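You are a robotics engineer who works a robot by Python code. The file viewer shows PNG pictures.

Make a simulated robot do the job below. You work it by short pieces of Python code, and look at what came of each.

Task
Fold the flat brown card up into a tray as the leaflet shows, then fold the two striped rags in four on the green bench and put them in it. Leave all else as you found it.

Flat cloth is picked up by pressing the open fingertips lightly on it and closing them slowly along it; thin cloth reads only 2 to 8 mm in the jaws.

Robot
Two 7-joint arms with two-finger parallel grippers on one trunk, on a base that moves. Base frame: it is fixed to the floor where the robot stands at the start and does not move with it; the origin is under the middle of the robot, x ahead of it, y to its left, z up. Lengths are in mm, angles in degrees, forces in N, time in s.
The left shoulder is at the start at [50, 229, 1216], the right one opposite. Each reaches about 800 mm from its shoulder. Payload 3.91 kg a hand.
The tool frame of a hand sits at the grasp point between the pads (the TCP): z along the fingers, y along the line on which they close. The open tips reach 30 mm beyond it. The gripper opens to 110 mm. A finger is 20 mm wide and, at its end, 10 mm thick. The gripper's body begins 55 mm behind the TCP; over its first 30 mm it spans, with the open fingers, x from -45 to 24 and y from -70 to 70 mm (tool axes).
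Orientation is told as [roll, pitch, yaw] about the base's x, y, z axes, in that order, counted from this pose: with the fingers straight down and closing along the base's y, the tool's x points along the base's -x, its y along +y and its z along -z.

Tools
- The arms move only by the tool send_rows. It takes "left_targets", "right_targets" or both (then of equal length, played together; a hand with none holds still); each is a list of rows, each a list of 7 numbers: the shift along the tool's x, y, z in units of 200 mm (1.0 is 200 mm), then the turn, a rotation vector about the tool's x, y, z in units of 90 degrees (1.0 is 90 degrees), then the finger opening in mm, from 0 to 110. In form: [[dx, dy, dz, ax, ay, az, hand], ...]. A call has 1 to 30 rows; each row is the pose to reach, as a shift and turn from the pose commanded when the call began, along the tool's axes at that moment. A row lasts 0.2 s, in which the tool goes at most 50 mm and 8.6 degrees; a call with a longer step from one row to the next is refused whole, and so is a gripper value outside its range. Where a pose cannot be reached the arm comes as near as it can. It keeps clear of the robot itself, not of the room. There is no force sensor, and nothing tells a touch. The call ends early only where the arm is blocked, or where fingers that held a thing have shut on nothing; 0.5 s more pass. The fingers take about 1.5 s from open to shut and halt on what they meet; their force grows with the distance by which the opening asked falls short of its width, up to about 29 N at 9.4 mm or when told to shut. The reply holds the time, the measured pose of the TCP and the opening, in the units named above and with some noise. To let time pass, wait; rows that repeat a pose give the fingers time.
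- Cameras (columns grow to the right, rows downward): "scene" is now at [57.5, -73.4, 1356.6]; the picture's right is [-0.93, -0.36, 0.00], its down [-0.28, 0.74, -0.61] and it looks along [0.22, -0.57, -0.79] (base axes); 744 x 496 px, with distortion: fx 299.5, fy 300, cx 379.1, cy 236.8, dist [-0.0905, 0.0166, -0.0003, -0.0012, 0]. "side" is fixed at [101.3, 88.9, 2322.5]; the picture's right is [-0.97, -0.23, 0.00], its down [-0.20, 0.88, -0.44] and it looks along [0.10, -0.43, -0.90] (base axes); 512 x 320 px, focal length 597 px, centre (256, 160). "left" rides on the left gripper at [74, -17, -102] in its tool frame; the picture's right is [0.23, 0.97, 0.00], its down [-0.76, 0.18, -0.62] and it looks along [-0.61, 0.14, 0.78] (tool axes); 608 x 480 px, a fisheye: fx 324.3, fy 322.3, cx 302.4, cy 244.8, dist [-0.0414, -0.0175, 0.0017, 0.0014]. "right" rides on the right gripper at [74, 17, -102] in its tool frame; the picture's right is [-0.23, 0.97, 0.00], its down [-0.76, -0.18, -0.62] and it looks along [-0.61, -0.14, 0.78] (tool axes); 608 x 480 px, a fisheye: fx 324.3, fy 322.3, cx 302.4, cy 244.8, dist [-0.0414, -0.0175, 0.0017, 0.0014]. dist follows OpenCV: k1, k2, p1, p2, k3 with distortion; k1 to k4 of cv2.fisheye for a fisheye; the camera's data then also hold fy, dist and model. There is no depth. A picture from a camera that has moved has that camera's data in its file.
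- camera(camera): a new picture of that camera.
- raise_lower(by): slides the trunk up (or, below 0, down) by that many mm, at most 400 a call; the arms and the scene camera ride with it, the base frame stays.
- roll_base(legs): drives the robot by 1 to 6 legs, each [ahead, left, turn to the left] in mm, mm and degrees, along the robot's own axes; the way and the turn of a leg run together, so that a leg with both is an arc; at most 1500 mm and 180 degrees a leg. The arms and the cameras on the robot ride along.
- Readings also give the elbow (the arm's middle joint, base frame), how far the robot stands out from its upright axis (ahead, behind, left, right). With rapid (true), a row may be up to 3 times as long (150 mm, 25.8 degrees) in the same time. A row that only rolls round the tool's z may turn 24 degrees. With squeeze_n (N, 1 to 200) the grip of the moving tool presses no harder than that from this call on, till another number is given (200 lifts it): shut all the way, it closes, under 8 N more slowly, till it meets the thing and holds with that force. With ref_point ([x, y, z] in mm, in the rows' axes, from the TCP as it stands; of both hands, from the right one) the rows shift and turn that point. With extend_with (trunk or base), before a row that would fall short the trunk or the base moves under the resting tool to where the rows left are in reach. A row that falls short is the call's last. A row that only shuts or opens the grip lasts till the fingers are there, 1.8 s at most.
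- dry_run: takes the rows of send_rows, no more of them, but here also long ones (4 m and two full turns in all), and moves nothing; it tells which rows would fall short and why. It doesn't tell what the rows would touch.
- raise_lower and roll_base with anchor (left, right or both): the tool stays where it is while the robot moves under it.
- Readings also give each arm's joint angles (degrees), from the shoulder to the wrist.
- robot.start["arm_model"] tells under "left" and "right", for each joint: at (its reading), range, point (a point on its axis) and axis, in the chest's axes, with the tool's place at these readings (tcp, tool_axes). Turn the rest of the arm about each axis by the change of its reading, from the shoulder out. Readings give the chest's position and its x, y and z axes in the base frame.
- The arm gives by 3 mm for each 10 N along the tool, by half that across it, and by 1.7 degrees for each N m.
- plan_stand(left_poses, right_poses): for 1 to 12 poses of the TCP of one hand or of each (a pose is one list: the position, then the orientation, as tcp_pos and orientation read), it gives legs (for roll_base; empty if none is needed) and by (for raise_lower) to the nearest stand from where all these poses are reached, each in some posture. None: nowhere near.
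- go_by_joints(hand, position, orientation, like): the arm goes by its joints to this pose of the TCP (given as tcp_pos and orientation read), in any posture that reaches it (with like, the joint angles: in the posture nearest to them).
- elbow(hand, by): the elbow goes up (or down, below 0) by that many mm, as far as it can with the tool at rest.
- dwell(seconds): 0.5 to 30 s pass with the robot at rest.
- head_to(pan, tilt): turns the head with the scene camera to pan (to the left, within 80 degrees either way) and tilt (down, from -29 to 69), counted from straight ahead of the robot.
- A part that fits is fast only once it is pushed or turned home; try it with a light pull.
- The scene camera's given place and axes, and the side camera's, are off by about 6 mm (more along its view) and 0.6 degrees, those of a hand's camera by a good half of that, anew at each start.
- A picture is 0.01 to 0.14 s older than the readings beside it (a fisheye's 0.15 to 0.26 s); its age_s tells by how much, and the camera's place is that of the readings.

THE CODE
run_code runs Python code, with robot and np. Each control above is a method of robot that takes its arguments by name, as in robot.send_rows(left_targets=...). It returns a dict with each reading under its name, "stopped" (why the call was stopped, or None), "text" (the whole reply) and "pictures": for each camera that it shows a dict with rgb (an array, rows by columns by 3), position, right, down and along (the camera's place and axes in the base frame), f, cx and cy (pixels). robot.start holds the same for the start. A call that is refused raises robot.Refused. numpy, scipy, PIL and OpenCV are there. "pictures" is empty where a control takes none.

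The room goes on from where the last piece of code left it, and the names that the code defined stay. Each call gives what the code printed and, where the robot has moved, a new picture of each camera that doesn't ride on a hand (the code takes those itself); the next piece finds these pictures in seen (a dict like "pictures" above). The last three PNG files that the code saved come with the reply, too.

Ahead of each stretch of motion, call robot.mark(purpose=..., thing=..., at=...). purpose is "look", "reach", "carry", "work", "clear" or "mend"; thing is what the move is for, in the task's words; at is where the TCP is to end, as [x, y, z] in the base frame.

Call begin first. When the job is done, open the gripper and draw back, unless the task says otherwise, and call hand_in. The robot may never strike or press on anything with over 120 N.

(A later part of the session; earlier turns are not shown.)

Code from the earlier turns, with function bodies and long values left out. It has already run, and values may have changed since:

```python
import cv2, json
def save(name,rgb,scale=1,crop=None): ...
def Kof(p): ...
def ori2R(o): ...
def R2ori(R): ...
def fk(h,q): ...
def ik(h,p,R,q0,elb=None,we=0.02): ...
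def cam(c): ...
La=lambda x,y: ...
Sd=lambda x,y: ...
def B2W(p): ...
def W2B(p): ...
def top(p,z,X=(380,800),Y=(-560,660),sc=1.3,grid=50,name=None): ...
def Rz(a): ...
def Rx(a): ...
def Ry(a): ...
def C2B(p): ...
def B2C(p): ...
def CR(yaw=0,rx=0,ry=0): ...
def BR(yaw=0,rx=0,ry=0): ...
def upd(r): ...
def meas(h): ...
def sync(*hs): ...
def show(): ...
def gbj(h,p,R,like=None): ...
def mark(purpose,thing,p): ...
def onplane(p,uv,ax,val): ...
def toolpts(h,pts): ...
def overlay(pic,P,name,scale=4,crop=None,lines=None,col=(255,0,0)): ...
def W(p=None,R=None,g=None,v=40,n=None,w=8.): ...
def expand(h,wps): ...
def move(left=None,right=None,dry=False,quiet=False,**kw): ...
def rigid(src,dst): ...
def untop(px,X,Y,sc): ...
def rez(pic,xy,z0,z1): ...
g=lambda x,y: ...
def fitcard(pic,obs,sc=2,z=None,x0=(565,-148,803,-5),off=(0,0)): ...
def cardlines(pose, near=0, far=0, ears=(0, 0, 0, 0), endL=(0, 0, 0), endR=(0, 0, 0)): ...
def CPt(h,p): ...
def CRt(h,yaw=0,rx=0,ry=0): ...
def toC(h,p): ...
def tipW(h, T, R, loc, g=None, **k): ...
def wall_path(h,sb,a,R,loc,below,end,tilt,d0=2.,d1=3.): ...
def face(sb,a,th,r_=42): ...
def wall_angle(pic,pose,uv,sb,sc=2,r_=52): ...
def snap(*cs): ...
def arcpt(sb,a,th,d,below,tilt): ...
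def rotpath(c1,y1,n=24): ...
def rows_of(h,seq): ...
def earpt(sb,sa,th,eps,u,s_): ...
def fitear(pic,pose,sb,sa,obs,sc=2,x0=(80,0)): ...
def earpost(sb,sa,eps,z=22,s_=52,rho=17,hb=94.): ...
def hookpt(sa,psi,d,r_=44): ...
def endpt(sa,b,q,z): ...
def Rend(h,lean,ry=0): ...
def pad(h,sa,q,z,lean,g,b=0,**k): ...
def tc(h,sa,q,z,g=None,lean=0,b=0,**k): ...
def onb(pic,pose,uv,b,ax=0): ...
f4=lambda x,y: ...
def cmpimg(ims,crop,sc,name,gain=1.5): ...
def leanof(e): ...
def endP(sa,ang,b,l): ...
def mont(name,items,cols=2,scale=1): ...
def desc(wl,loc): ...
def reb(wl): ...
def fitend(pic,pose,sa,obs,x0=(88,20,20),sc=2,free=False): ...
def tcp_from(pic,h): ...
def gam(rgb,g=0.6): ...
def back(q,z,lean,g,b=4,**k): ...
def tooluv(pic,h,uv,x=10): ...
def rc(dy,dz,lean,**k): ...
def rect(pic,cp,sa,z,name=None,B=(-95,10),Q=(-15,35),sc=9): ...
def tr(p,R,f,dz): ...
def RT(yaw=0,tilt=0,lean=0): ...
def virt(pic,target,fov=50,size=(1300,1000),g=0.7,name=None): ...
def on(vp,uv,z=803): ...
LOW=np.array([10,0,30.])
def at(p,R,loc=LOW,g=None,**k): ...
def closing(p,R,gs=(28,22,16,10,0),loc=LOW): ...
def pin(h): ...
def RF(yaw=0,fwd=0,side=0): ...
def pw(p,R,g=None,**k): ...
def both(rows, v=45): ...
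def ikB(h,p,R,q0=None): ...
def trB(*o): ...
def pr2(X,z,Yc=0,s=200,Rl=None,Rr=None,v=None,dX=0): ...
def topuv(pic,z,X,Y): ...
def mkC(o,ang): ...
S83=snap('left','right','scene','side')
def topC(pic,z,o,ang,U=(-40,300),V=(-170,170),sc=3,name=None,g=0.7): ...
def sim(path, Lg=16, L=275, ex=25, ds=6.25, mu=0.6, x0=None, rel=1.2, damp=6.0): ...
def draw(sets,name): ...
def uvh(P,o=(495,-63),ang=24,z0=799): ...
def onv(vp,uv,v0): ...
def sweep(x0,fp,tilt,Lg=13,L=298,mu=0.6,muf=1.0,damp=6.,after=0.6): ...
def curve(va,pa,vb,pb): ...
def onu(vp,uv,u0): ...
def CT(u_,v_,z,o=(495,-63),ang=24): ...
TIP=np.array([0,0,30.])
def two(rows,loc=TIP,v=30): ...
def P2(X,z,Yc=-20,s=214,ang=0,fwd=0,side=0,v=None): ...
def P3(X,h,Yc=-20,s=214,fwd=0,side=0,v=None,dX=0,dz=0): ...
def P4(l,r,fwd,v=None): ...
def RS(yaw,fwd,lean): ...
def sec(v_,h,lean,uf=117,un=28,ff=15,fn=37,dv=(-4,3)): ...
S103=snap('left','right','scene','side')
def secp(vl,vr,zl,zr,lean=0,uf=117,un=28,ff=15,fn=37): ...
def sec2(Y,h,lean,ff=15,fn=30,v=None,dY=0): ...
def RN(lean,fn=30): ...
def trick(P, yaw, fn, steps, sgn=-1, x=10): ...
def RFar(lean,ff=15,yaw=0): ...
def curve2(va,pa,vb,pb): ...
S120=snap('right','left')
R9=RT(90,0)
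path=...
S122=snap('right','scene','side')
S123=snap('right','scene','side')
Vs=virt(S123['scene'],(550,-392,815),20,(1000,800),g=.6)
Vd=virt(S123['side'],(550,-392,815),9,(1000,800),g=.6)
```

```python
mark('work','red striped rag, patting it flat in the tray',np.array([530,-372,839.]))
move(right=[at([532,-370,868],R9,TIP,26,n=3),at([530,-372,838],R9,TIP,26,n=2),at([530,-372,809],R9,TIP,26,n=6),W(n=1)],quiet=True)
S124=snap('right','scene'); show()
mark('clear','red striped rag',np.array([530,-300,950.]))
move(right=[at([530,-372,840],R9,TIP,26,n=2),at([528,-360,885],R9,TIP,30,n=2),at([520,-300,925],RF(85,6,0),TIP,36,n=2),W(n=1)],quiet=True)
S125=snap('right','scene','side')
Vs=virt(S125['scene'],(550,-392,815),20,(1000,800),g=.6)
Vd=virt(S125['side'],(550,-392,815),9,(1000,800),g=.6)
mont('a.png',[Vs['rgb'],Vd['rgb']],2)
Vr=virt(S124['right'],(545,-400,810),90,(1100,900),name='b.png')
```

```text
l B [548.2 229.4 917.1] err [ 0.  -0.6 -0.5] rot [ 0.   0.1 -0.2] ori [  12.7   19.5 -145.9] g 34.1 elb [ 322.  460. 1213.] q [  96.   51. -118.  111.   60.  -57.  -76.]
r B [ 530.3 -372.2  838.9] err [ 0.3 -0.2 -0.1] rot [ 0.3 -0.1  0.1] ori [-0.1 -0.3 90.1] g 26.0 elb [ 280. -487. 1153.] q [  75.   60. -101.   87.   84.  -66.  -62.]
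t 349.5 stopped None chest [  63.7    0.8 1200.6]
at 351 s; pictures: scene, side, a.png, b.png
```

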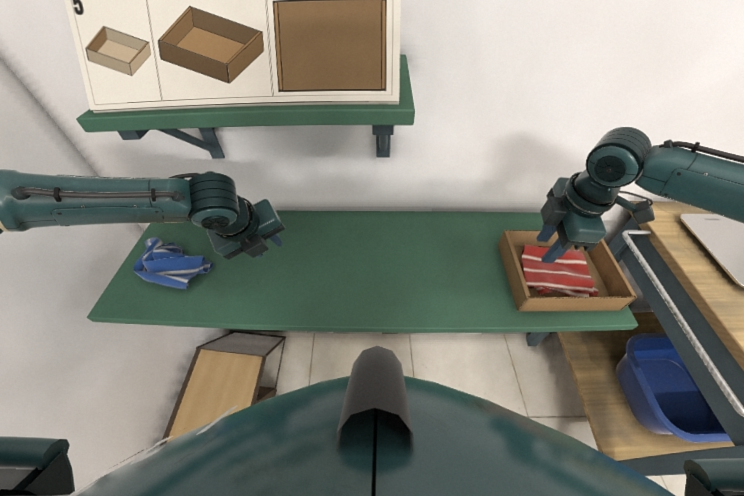

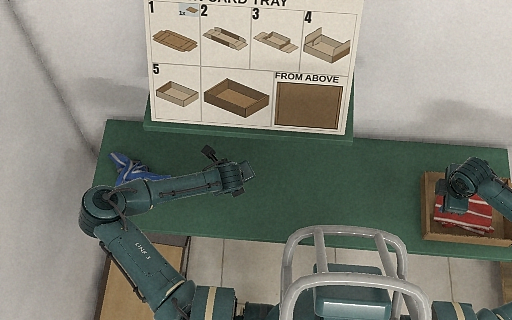

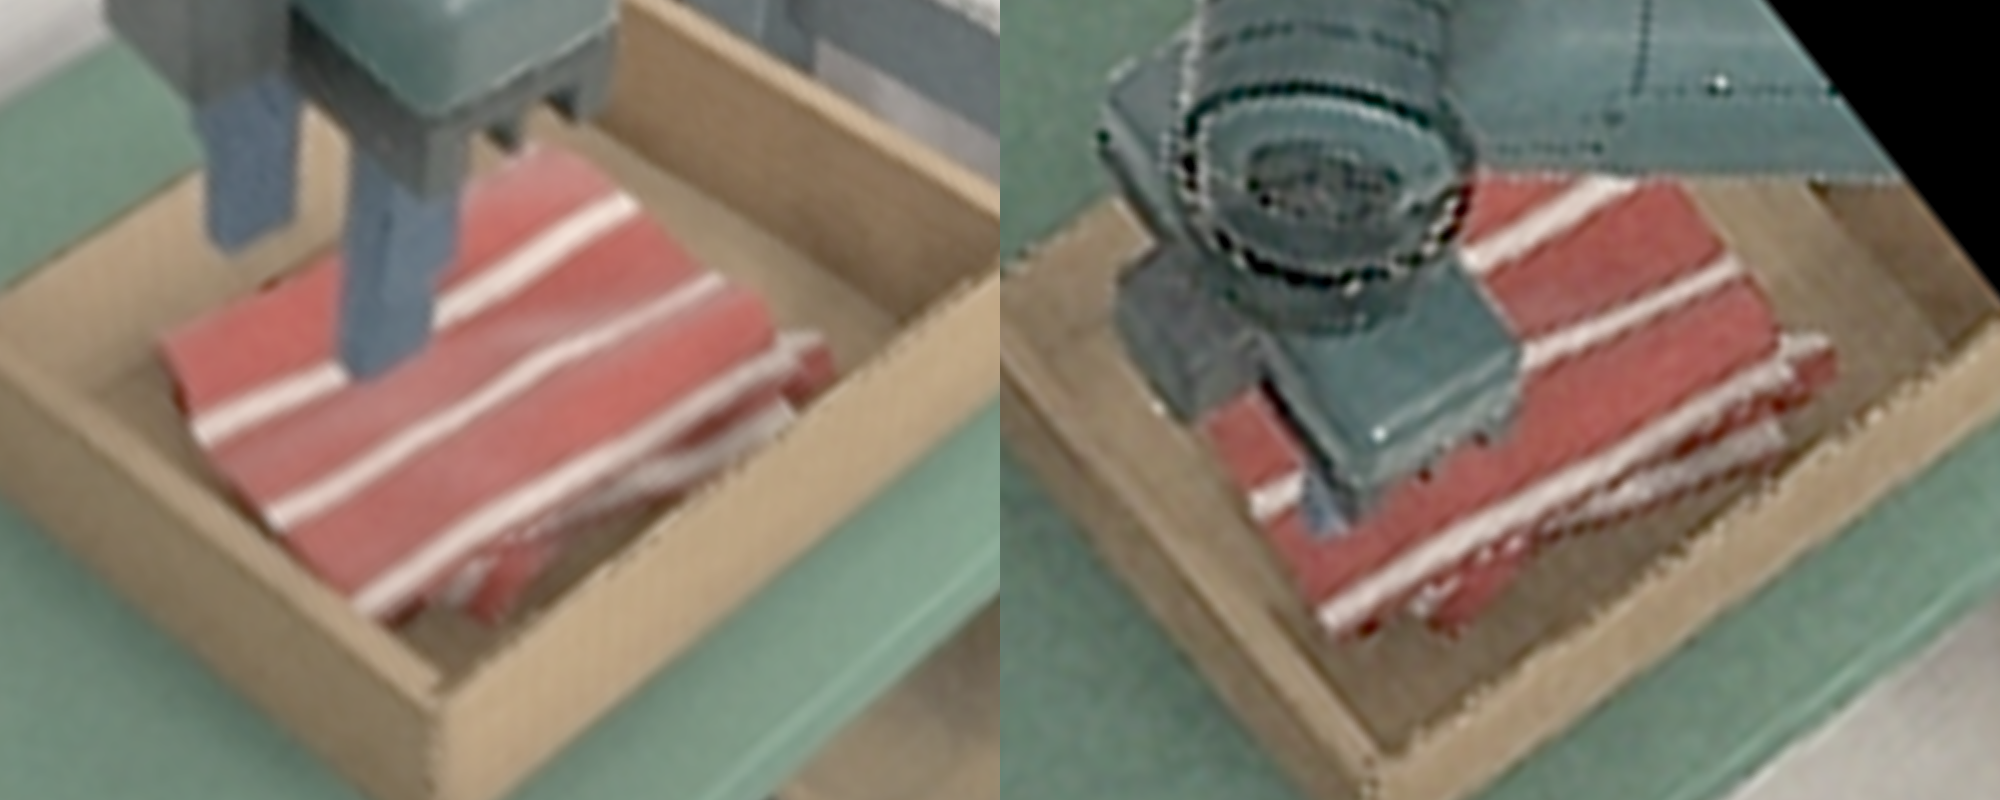

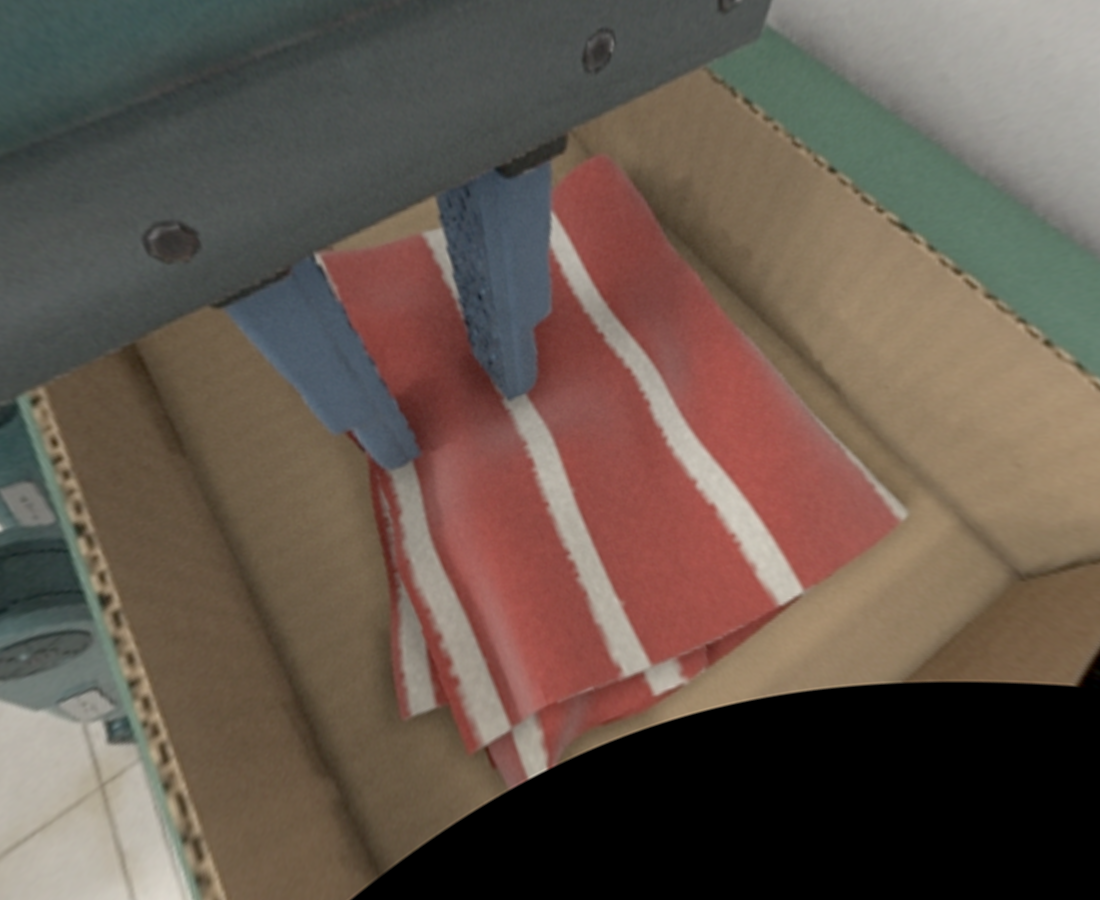

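```python
Vs=virt(S125['scene'],(575,490,815),22,(900,750),g=.7)
Vd=virt(S103['side'],(575,490,815),10,(900,750),g=.7)
mont('a.png',[topC(S125['scene'],812,(0,0),0,(470,700),(360,630),3.3),topC(S120['side'] if 'side' in S120 else S103['side'],812,(0,0),0,(470,700),(360,630),3.3)],2)
mont('b.png',[Vs['rgb'],Vd['rgb']],2)
virt(S83['left'],(575,490,815),22,(900,600),name='c.png');
```

```text
at 351 s; pictures: a.png, b.png, c.png
```

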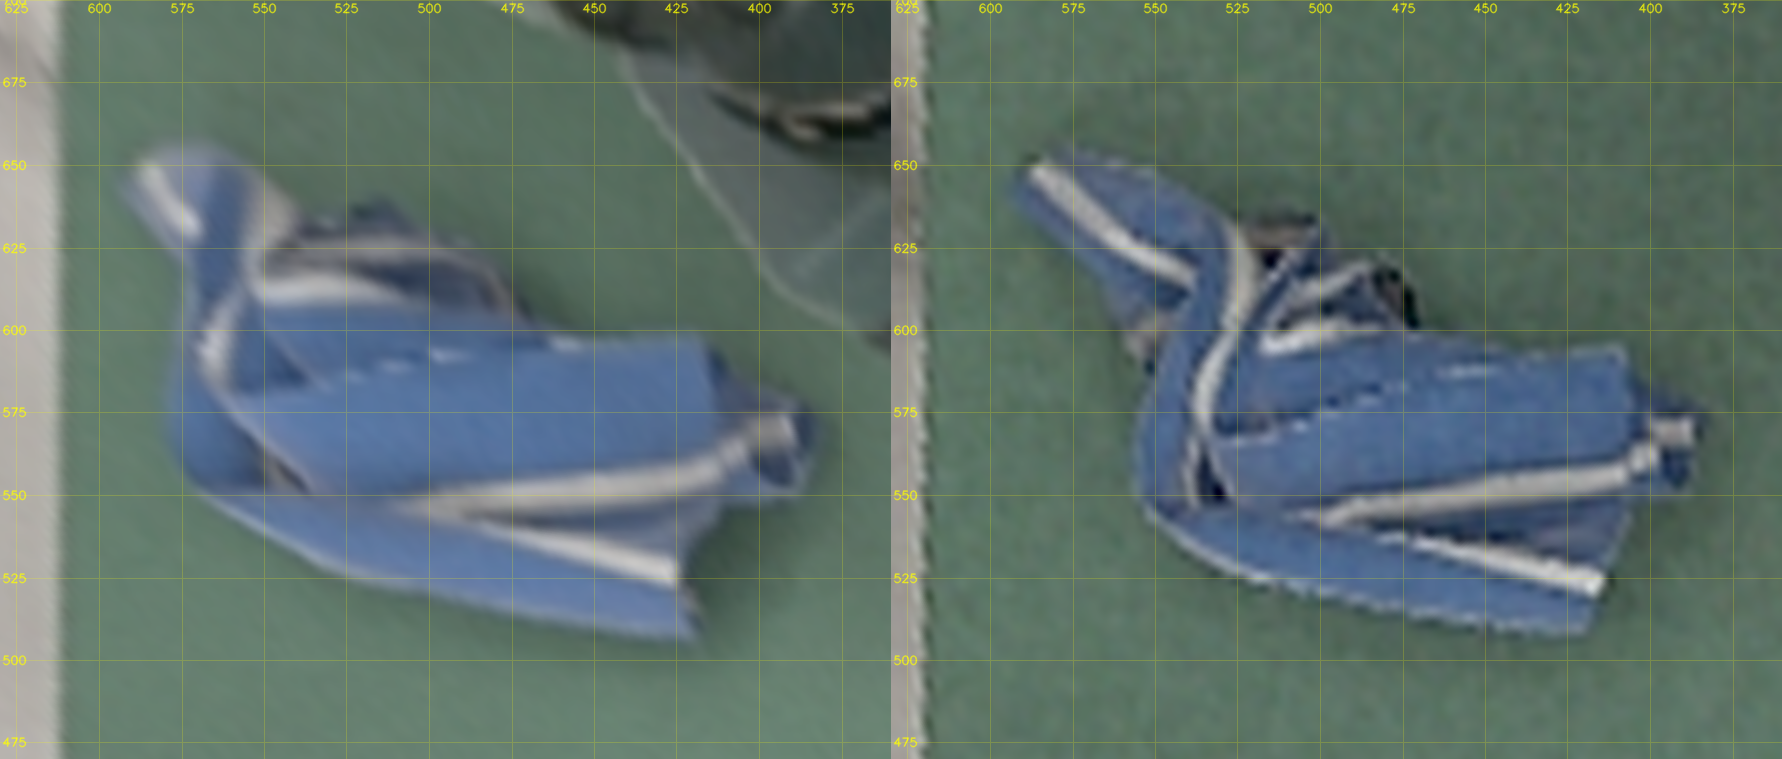

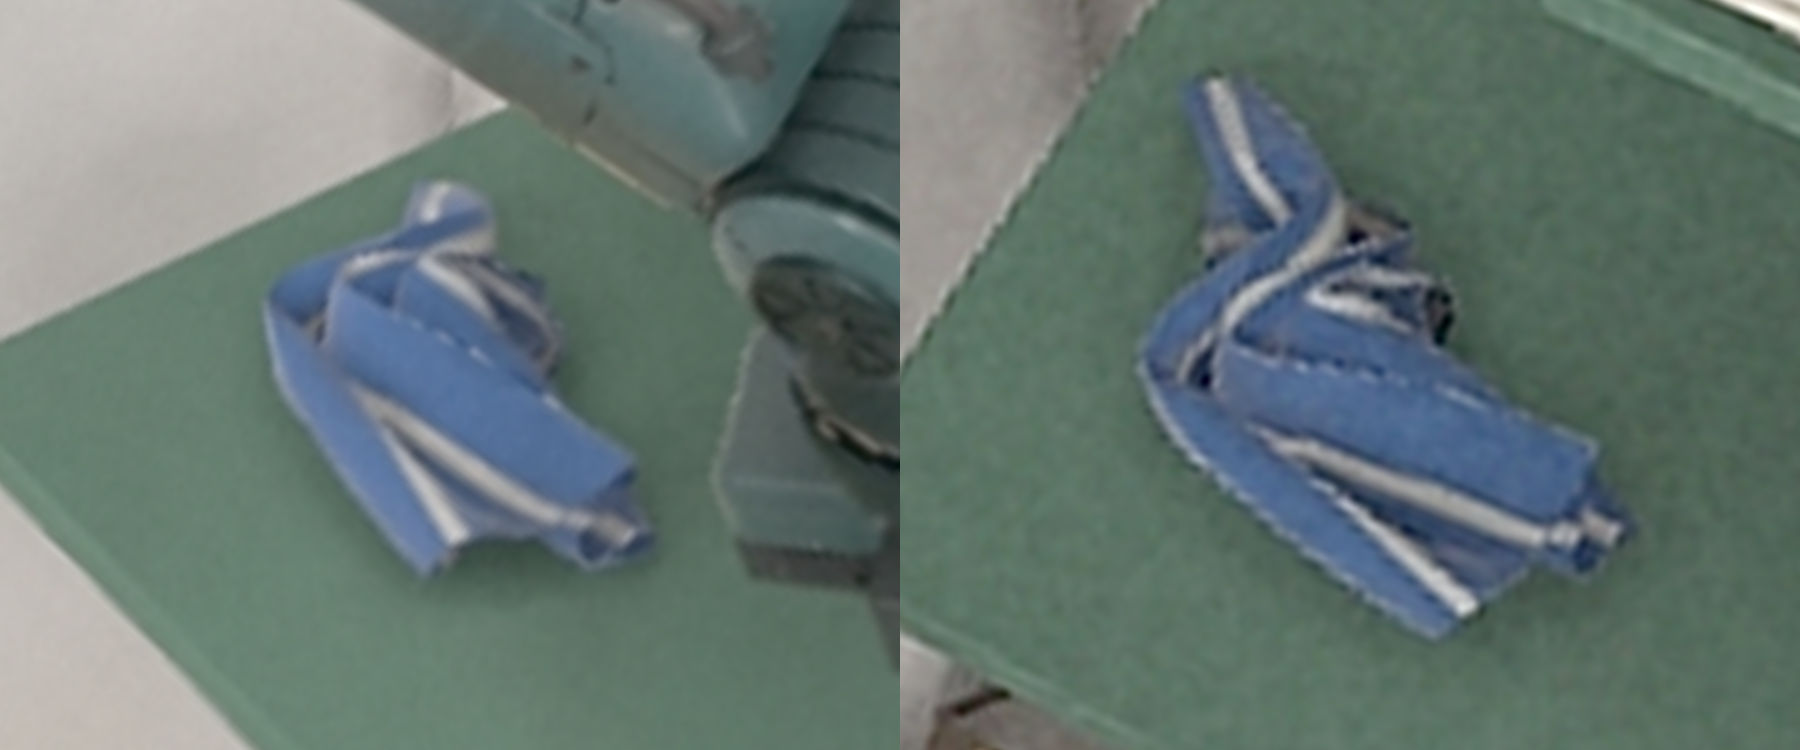

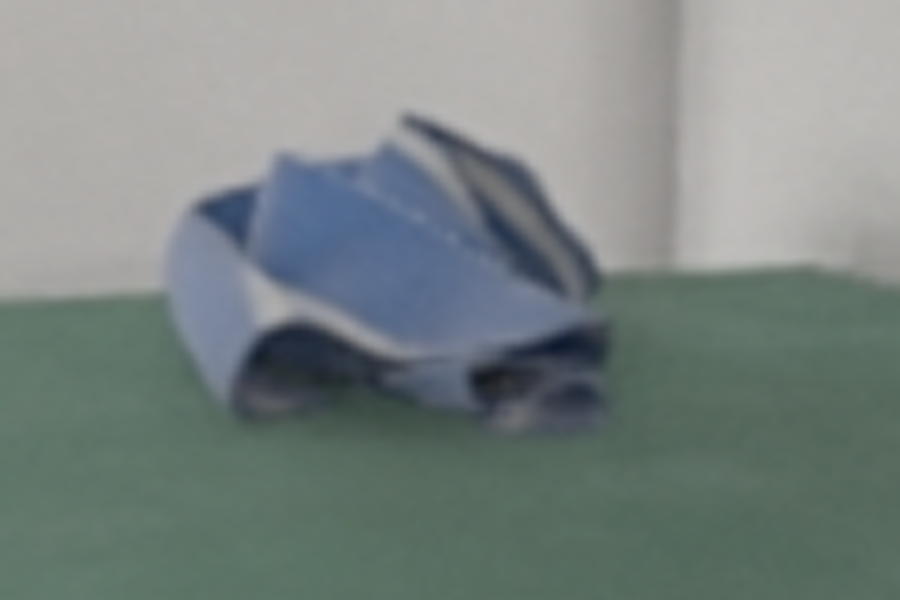

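```python
Rb=RT(38,27)
L_=[at([545,330,900],RF(-85,20,0),TIP,38,n=8),at([560,450,905],RF(-20,22,8),TIP,38,n=9),at([607,555,885],Rb,TIP,38,n=8),W(n=1)]
move(left=L_,dry=True)
q=None
for w in L_[:3]:
    q,e,pts=ikB('left',w['p'],w['R'],q); print(q.round(),round(e,2),pts[3].round(),pts[5].round())
q,e,pts=ikB('left',np.array([632,578,805])-Rb@LOW,Rb,q); print(q.round(),round(e,2),pts[3].round(),pts[5].round())
```

```text
26 rows; every row is in reach
[  95.   67. -114.  110.   69.  -57.  -35.] 0.0 [ 249.  509. 1205.] [ 470.  330. 1107.]
[  93.   75. -111.  100.   68.  -57.   16.] 0.0 [ 212.  524. 1200.] [ 478.  419. 1107.]
[  86.   67. -107.   76.   70.  -52.   57.] 0.0 [ 247.  510. 1186.] [ 528.  493. 1081.]
[  73.   55. -105.   50.   80.  -41.   45.] 0.0 [ 297.  473. 1141.] [ 560.  522. 1006.]
at 351 s; pictures: scene, side
```

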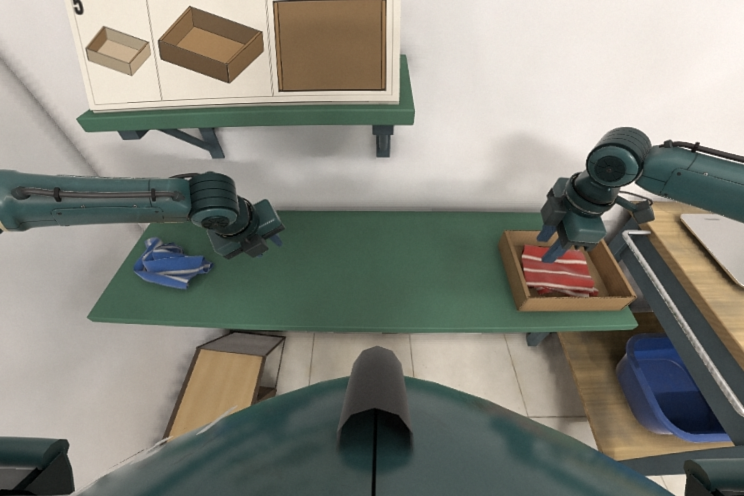

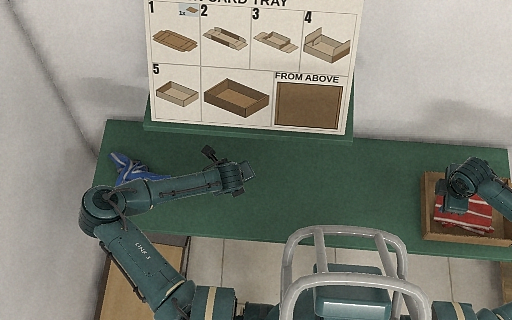

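```python
mark('reach','blue striped rag, corner',np.array([632,578,805])-Rb@LOW)
move(left=L_[:2]+[W(n=1)],quiet=True)
S126=snap('left')
move(left=L_[2:])
S127=snap('left')
Va=virt(S126['left'],(575,480,815),75,(1300,1000),name='a.png')
Vb=virt(S127['left'],(610,545,815),65,(1300,1000),name='b.png')
```

```text
l B [596.2 546.1 911.1] err [-0.1 -0.5 -0.6] rot [-0.1  0.2  0.3] ori [  0.  -26.8  38.3] g 38.0 elb [ 246.  510. 1183.] q [  85.   68. -105.   75.   69.  -53.   57.]
r B [ 516.8 -300.5  954. ] err [-0.  -0.5 -0.8] rot [-0.   0.2  0.1] ori [-5.8 -0.5 85.1] g 35.9 elb [ 273. -495. 1193.] q [ 88.  63. -98. 107.  82. -76. -40.]
t 357.4 stopped None chest [  64.     0.8 1201.4]
at 357 s; pictures: scene, side, a.png, b.png
```

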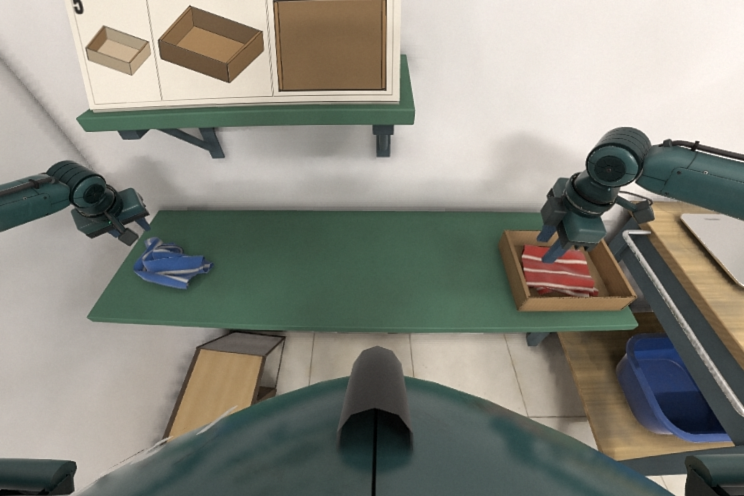

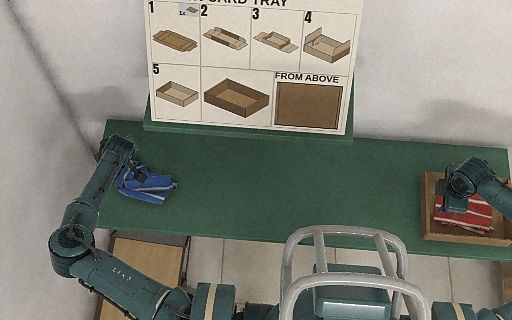

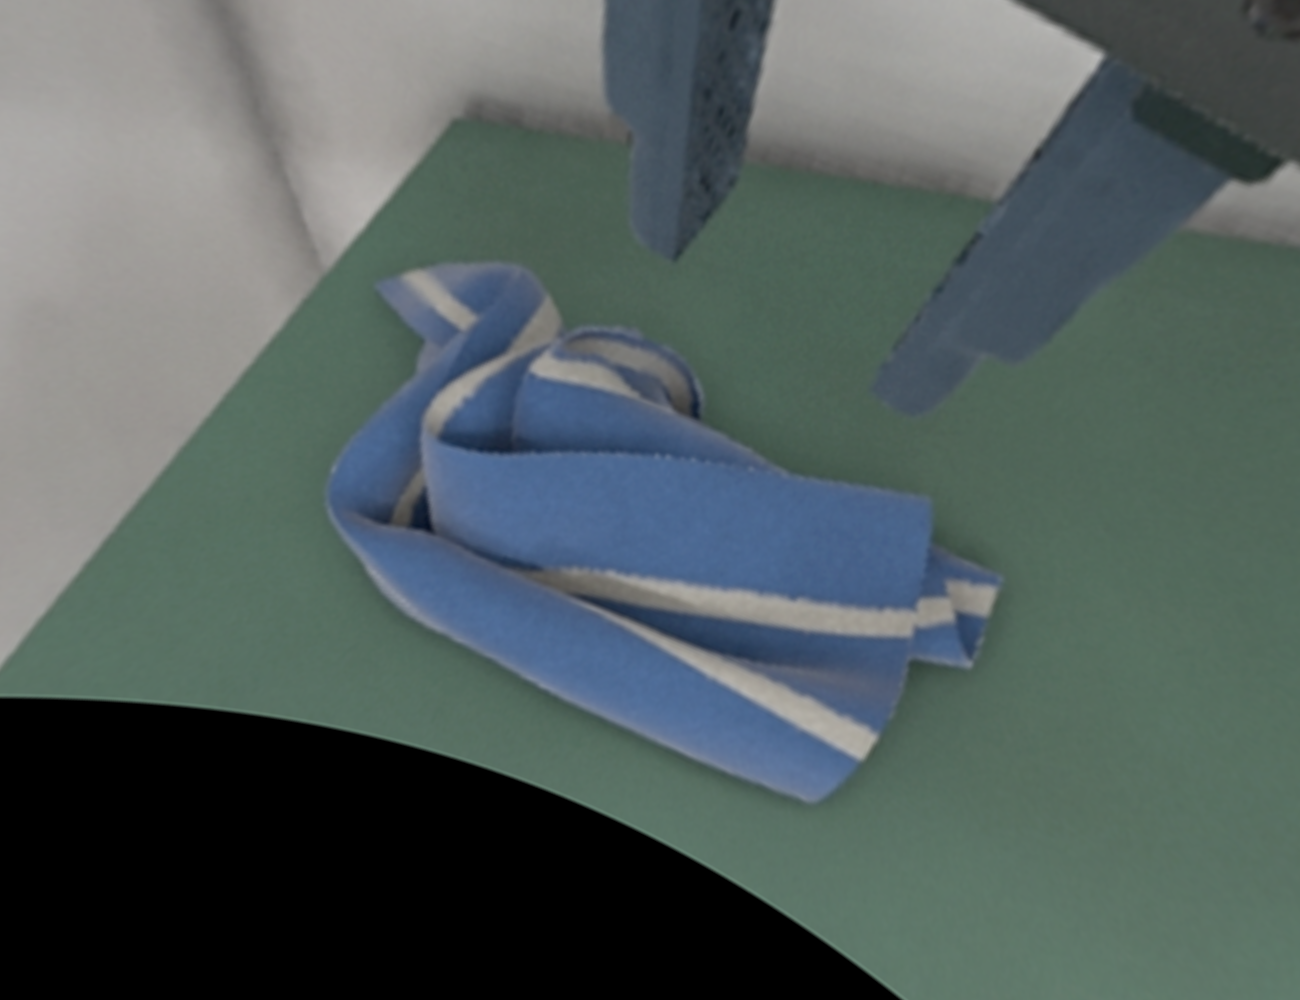

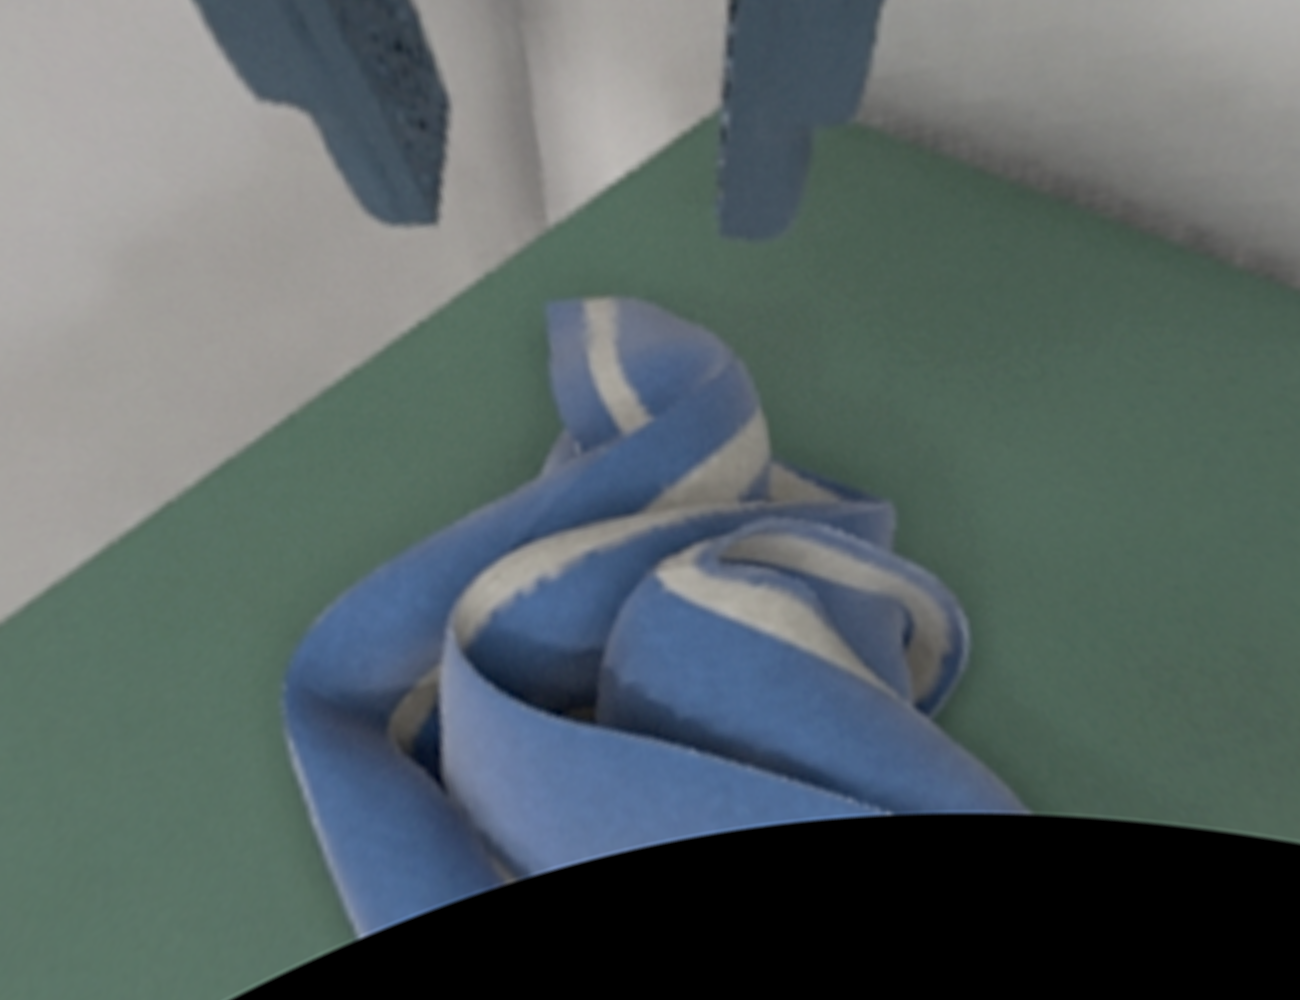

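```python
S128=snap('left','scene','side')
show()
save('a.png',gam(S128['left']['rgb'],0.7),2)
top(S128['scene'],815,X=(400,780),Y=(200,660),sc=2.6,name='b.png')
top(S128['side'],815,X=(400,780),Y=(200,660),sc=2.6,name='c.png')
```

```text
l B [596.2 546.1 911.1] err [-0.1 -0.5 -0.6] rot [-0.1  0.2  0.3] ori [  0.  -26.8  38.3] g 38.0 elb [ 246.  510. 1183.] q [  85.   68. -105.   75.   69.  -53.   57.]
r B [ 516.8 -300.5  954. ] err [-0.  -0.5 -0.8] rot [-0.   0.2  0.1] ori [-5.8 -0.5 85.1] g 35.9 elb [ 273. -495. 1193.] q [ 88.  63. -98. 107.  82. -76. -40.]
t 357.4 stopped None chest [  64.     0.8 1201.4]
at 357 s; pictures: a.png, b.png, c.png
```

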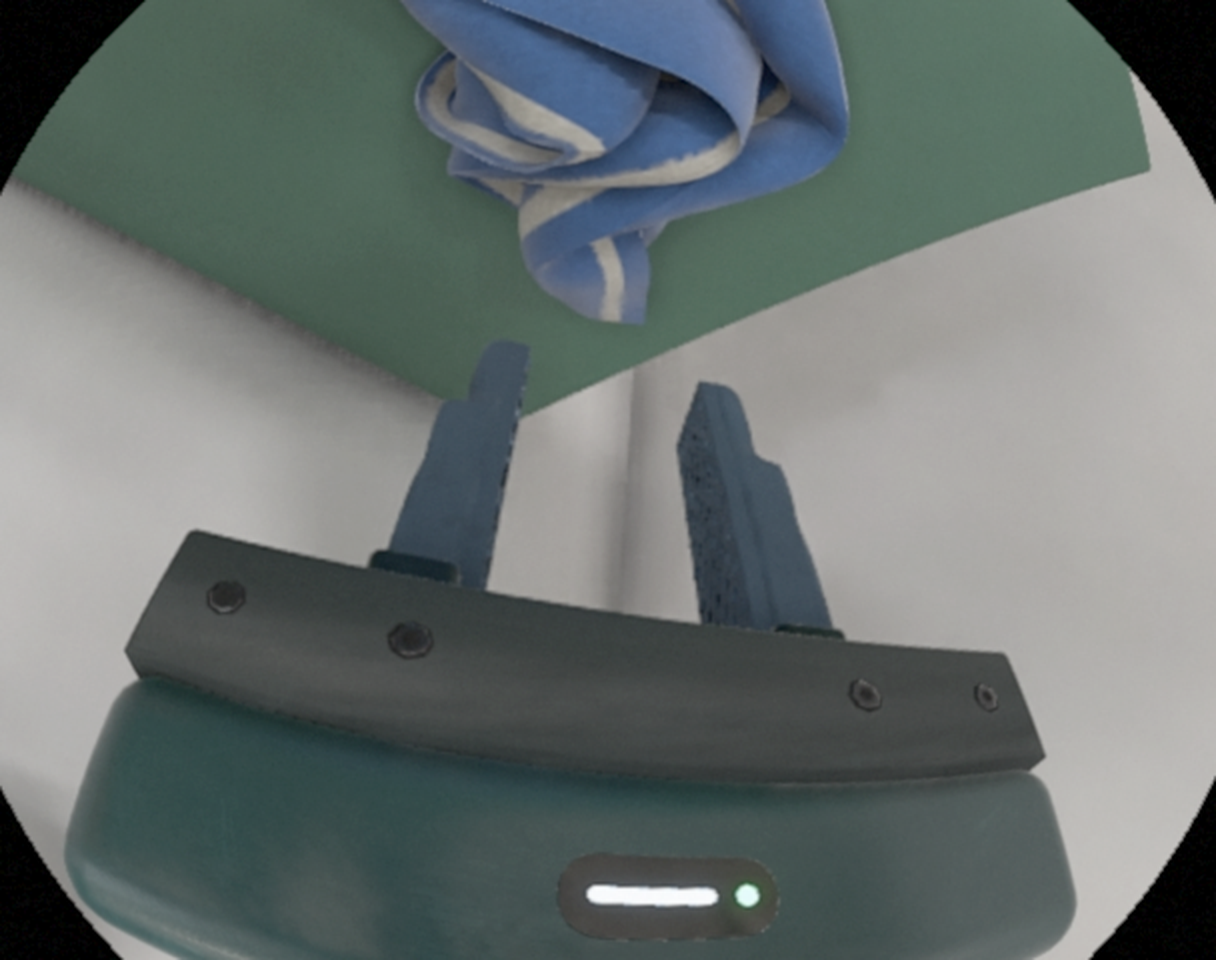

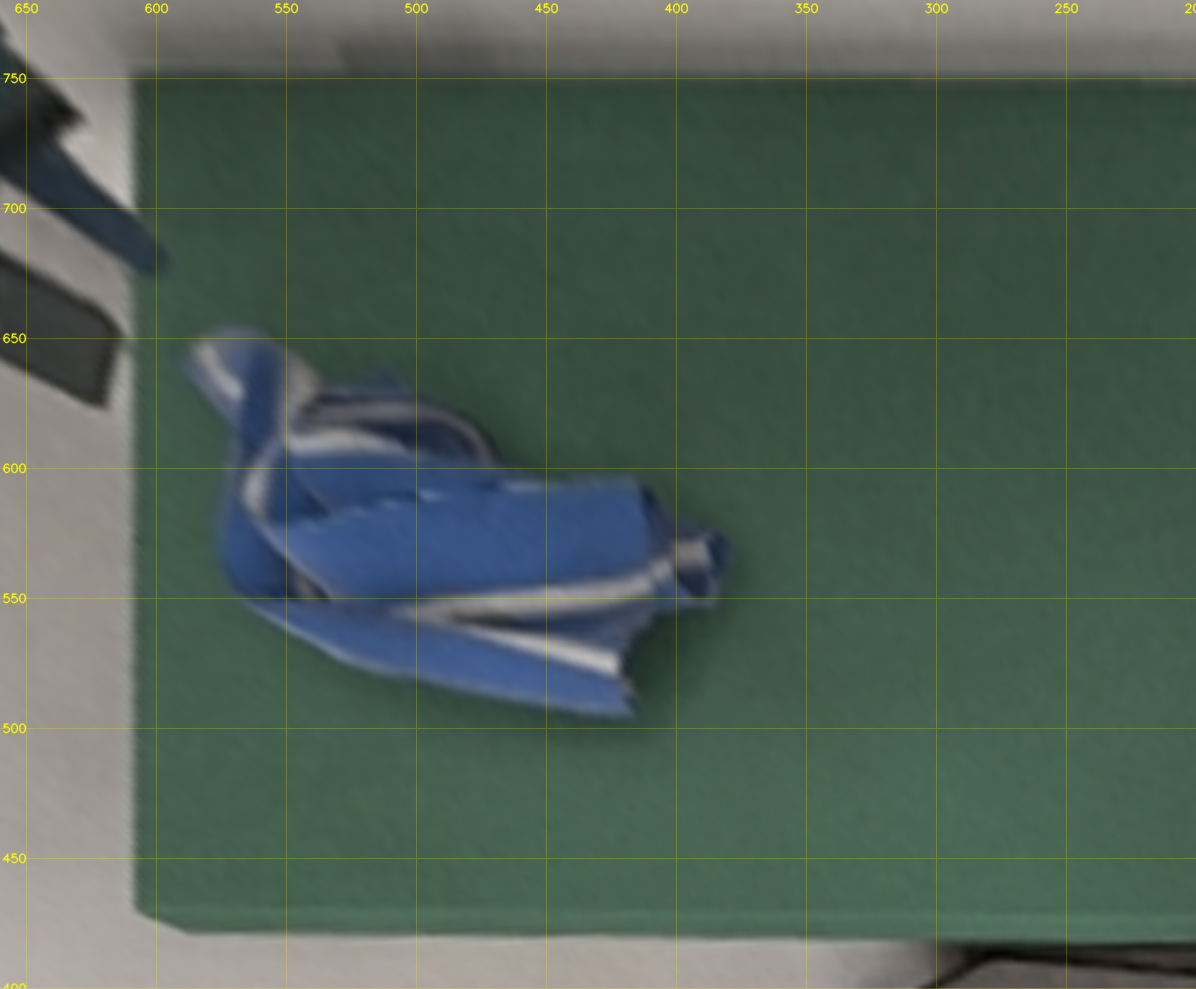

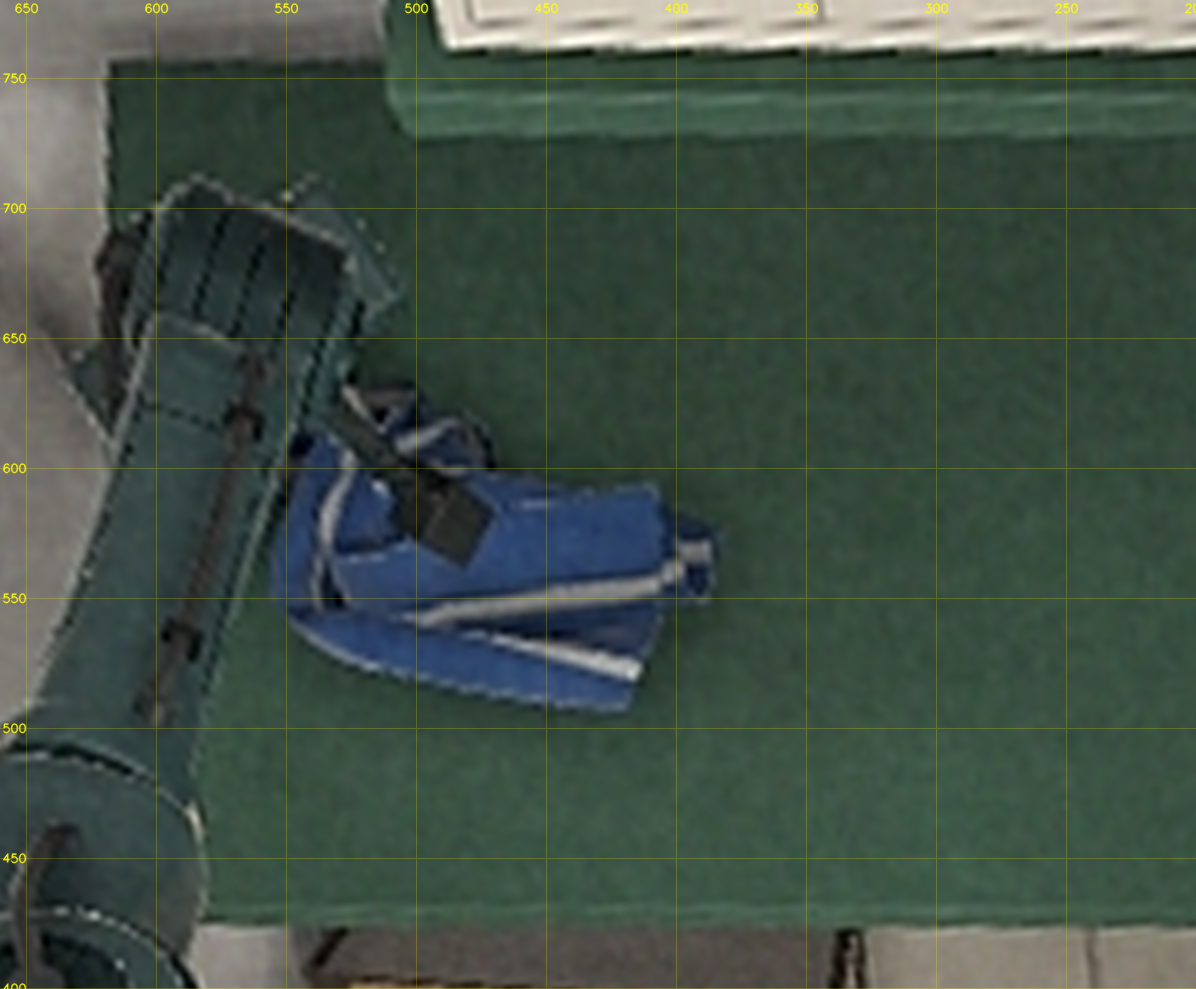

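```python
save('a.png',Va['rgb']); save('b.png',Vb['rgb'])
Vc=virt(S128['left'],(620,560,810),fov=60,name='c.png')
print(W2B(Va['position']),W2B(Vb['position']),W2B(Vc['position']))
```

```text
[440.9 439.4 999.8] [518.6 462.6 969.5] [518.6 462.6 969.5]
at 357 s; pictures: a.png, b.png, c.png
```

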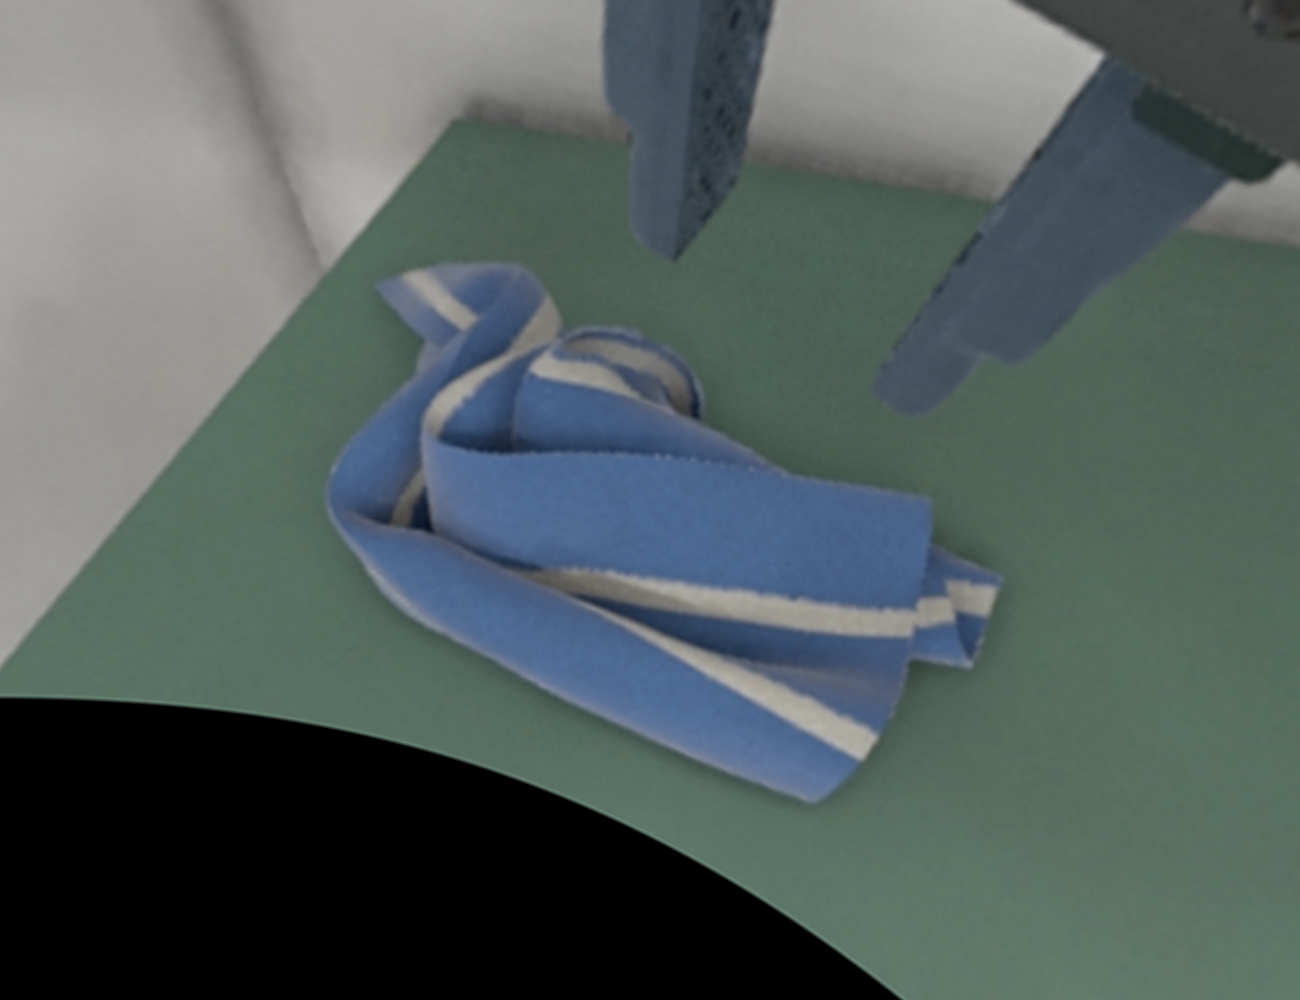

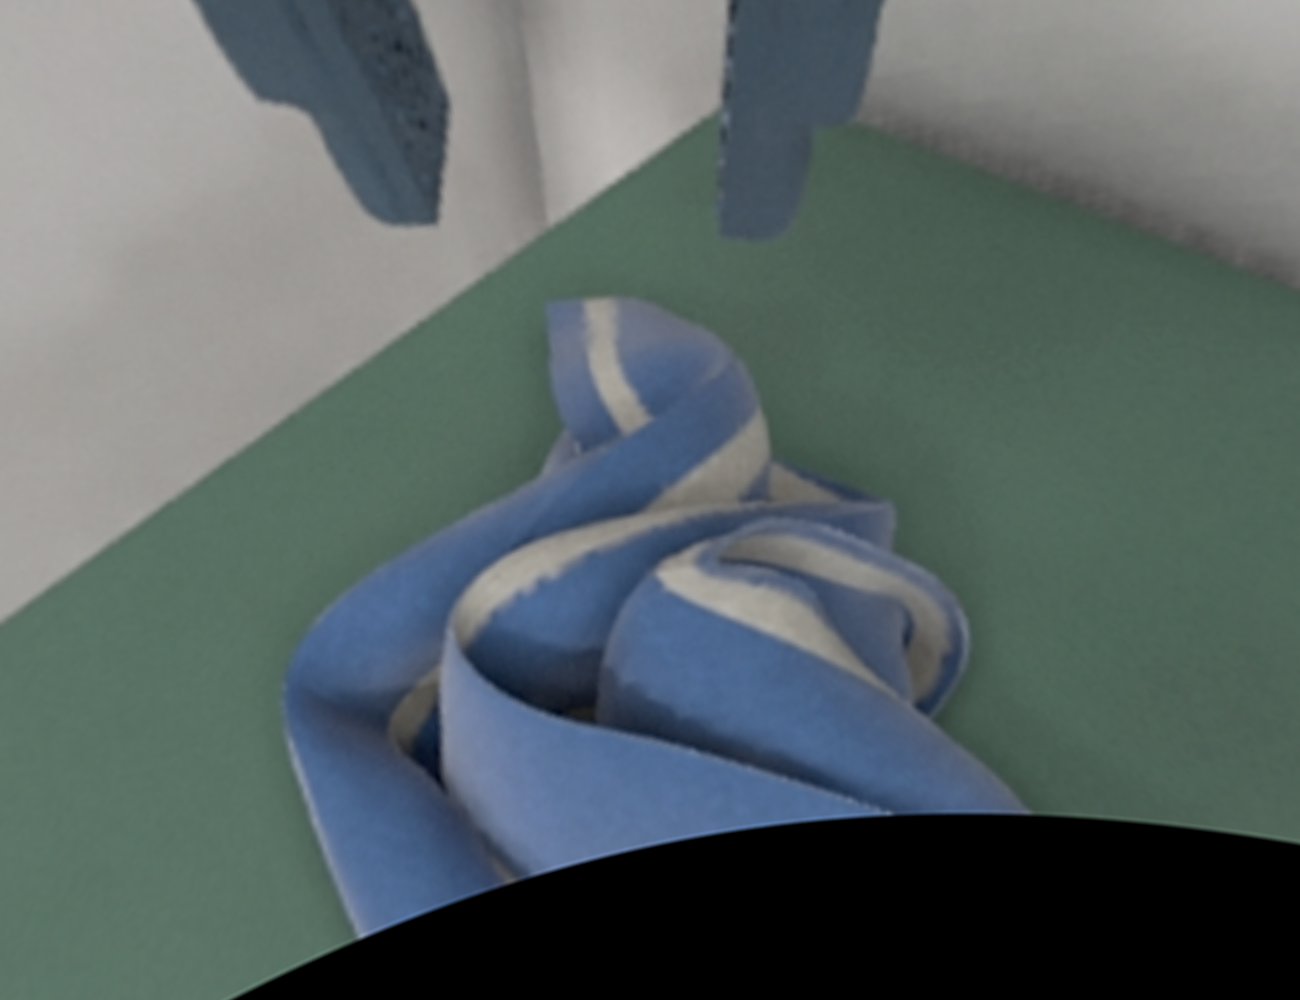

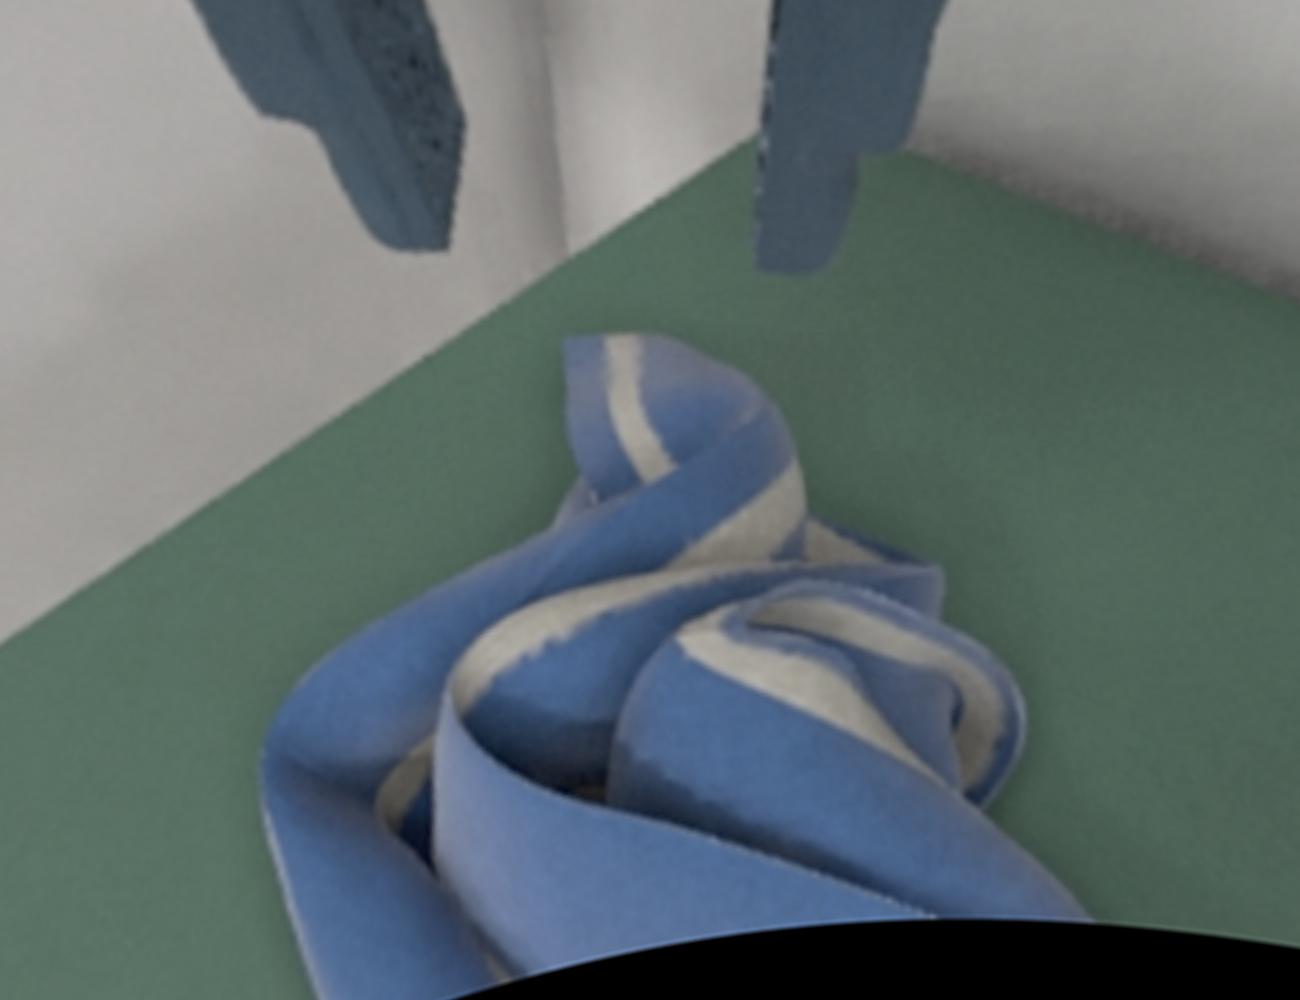

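```python
import re
ks=sorted([k for k in globals() if re.fullmatch(r'S\d+',k) and isinstance(globals()[k],dict)],key=lambda k:int(k[1:]))
kk=[k for k in ks if 'scene' in globals()[k] and int(k[1:])>=75]
print(kk)
ims=[]
for k in kk[:36]:
    im=gam(globals()[k]['scene']['rgb'],0.8)[100:420,180:580].copy(); cv2.putText(im,k,(5,20),0,.7,(255,255,0),2); ims.append(im)
mont('a.png',ims[:16],4,1)
if len(ims)>16: mont('b.png',ims[16:32],4,1)
```

```text
['S75', 'S76', 'S77', 'S78', 'S79', 'S80', 'S81', 'S83', 'S84', 'S85', 'S86', 'S87', 'S88', 'S92', 'S93', 'S98', 'S99', 'S100', 'S101', 'S102', 'S103', 'S108', 'S109', 'S110', 'S113', 'S117', 'S118', 'S121', 'S122', 'S123', 'S124', 'S125', 'S128']
at 357 s; pictures: a.png, b.png
```

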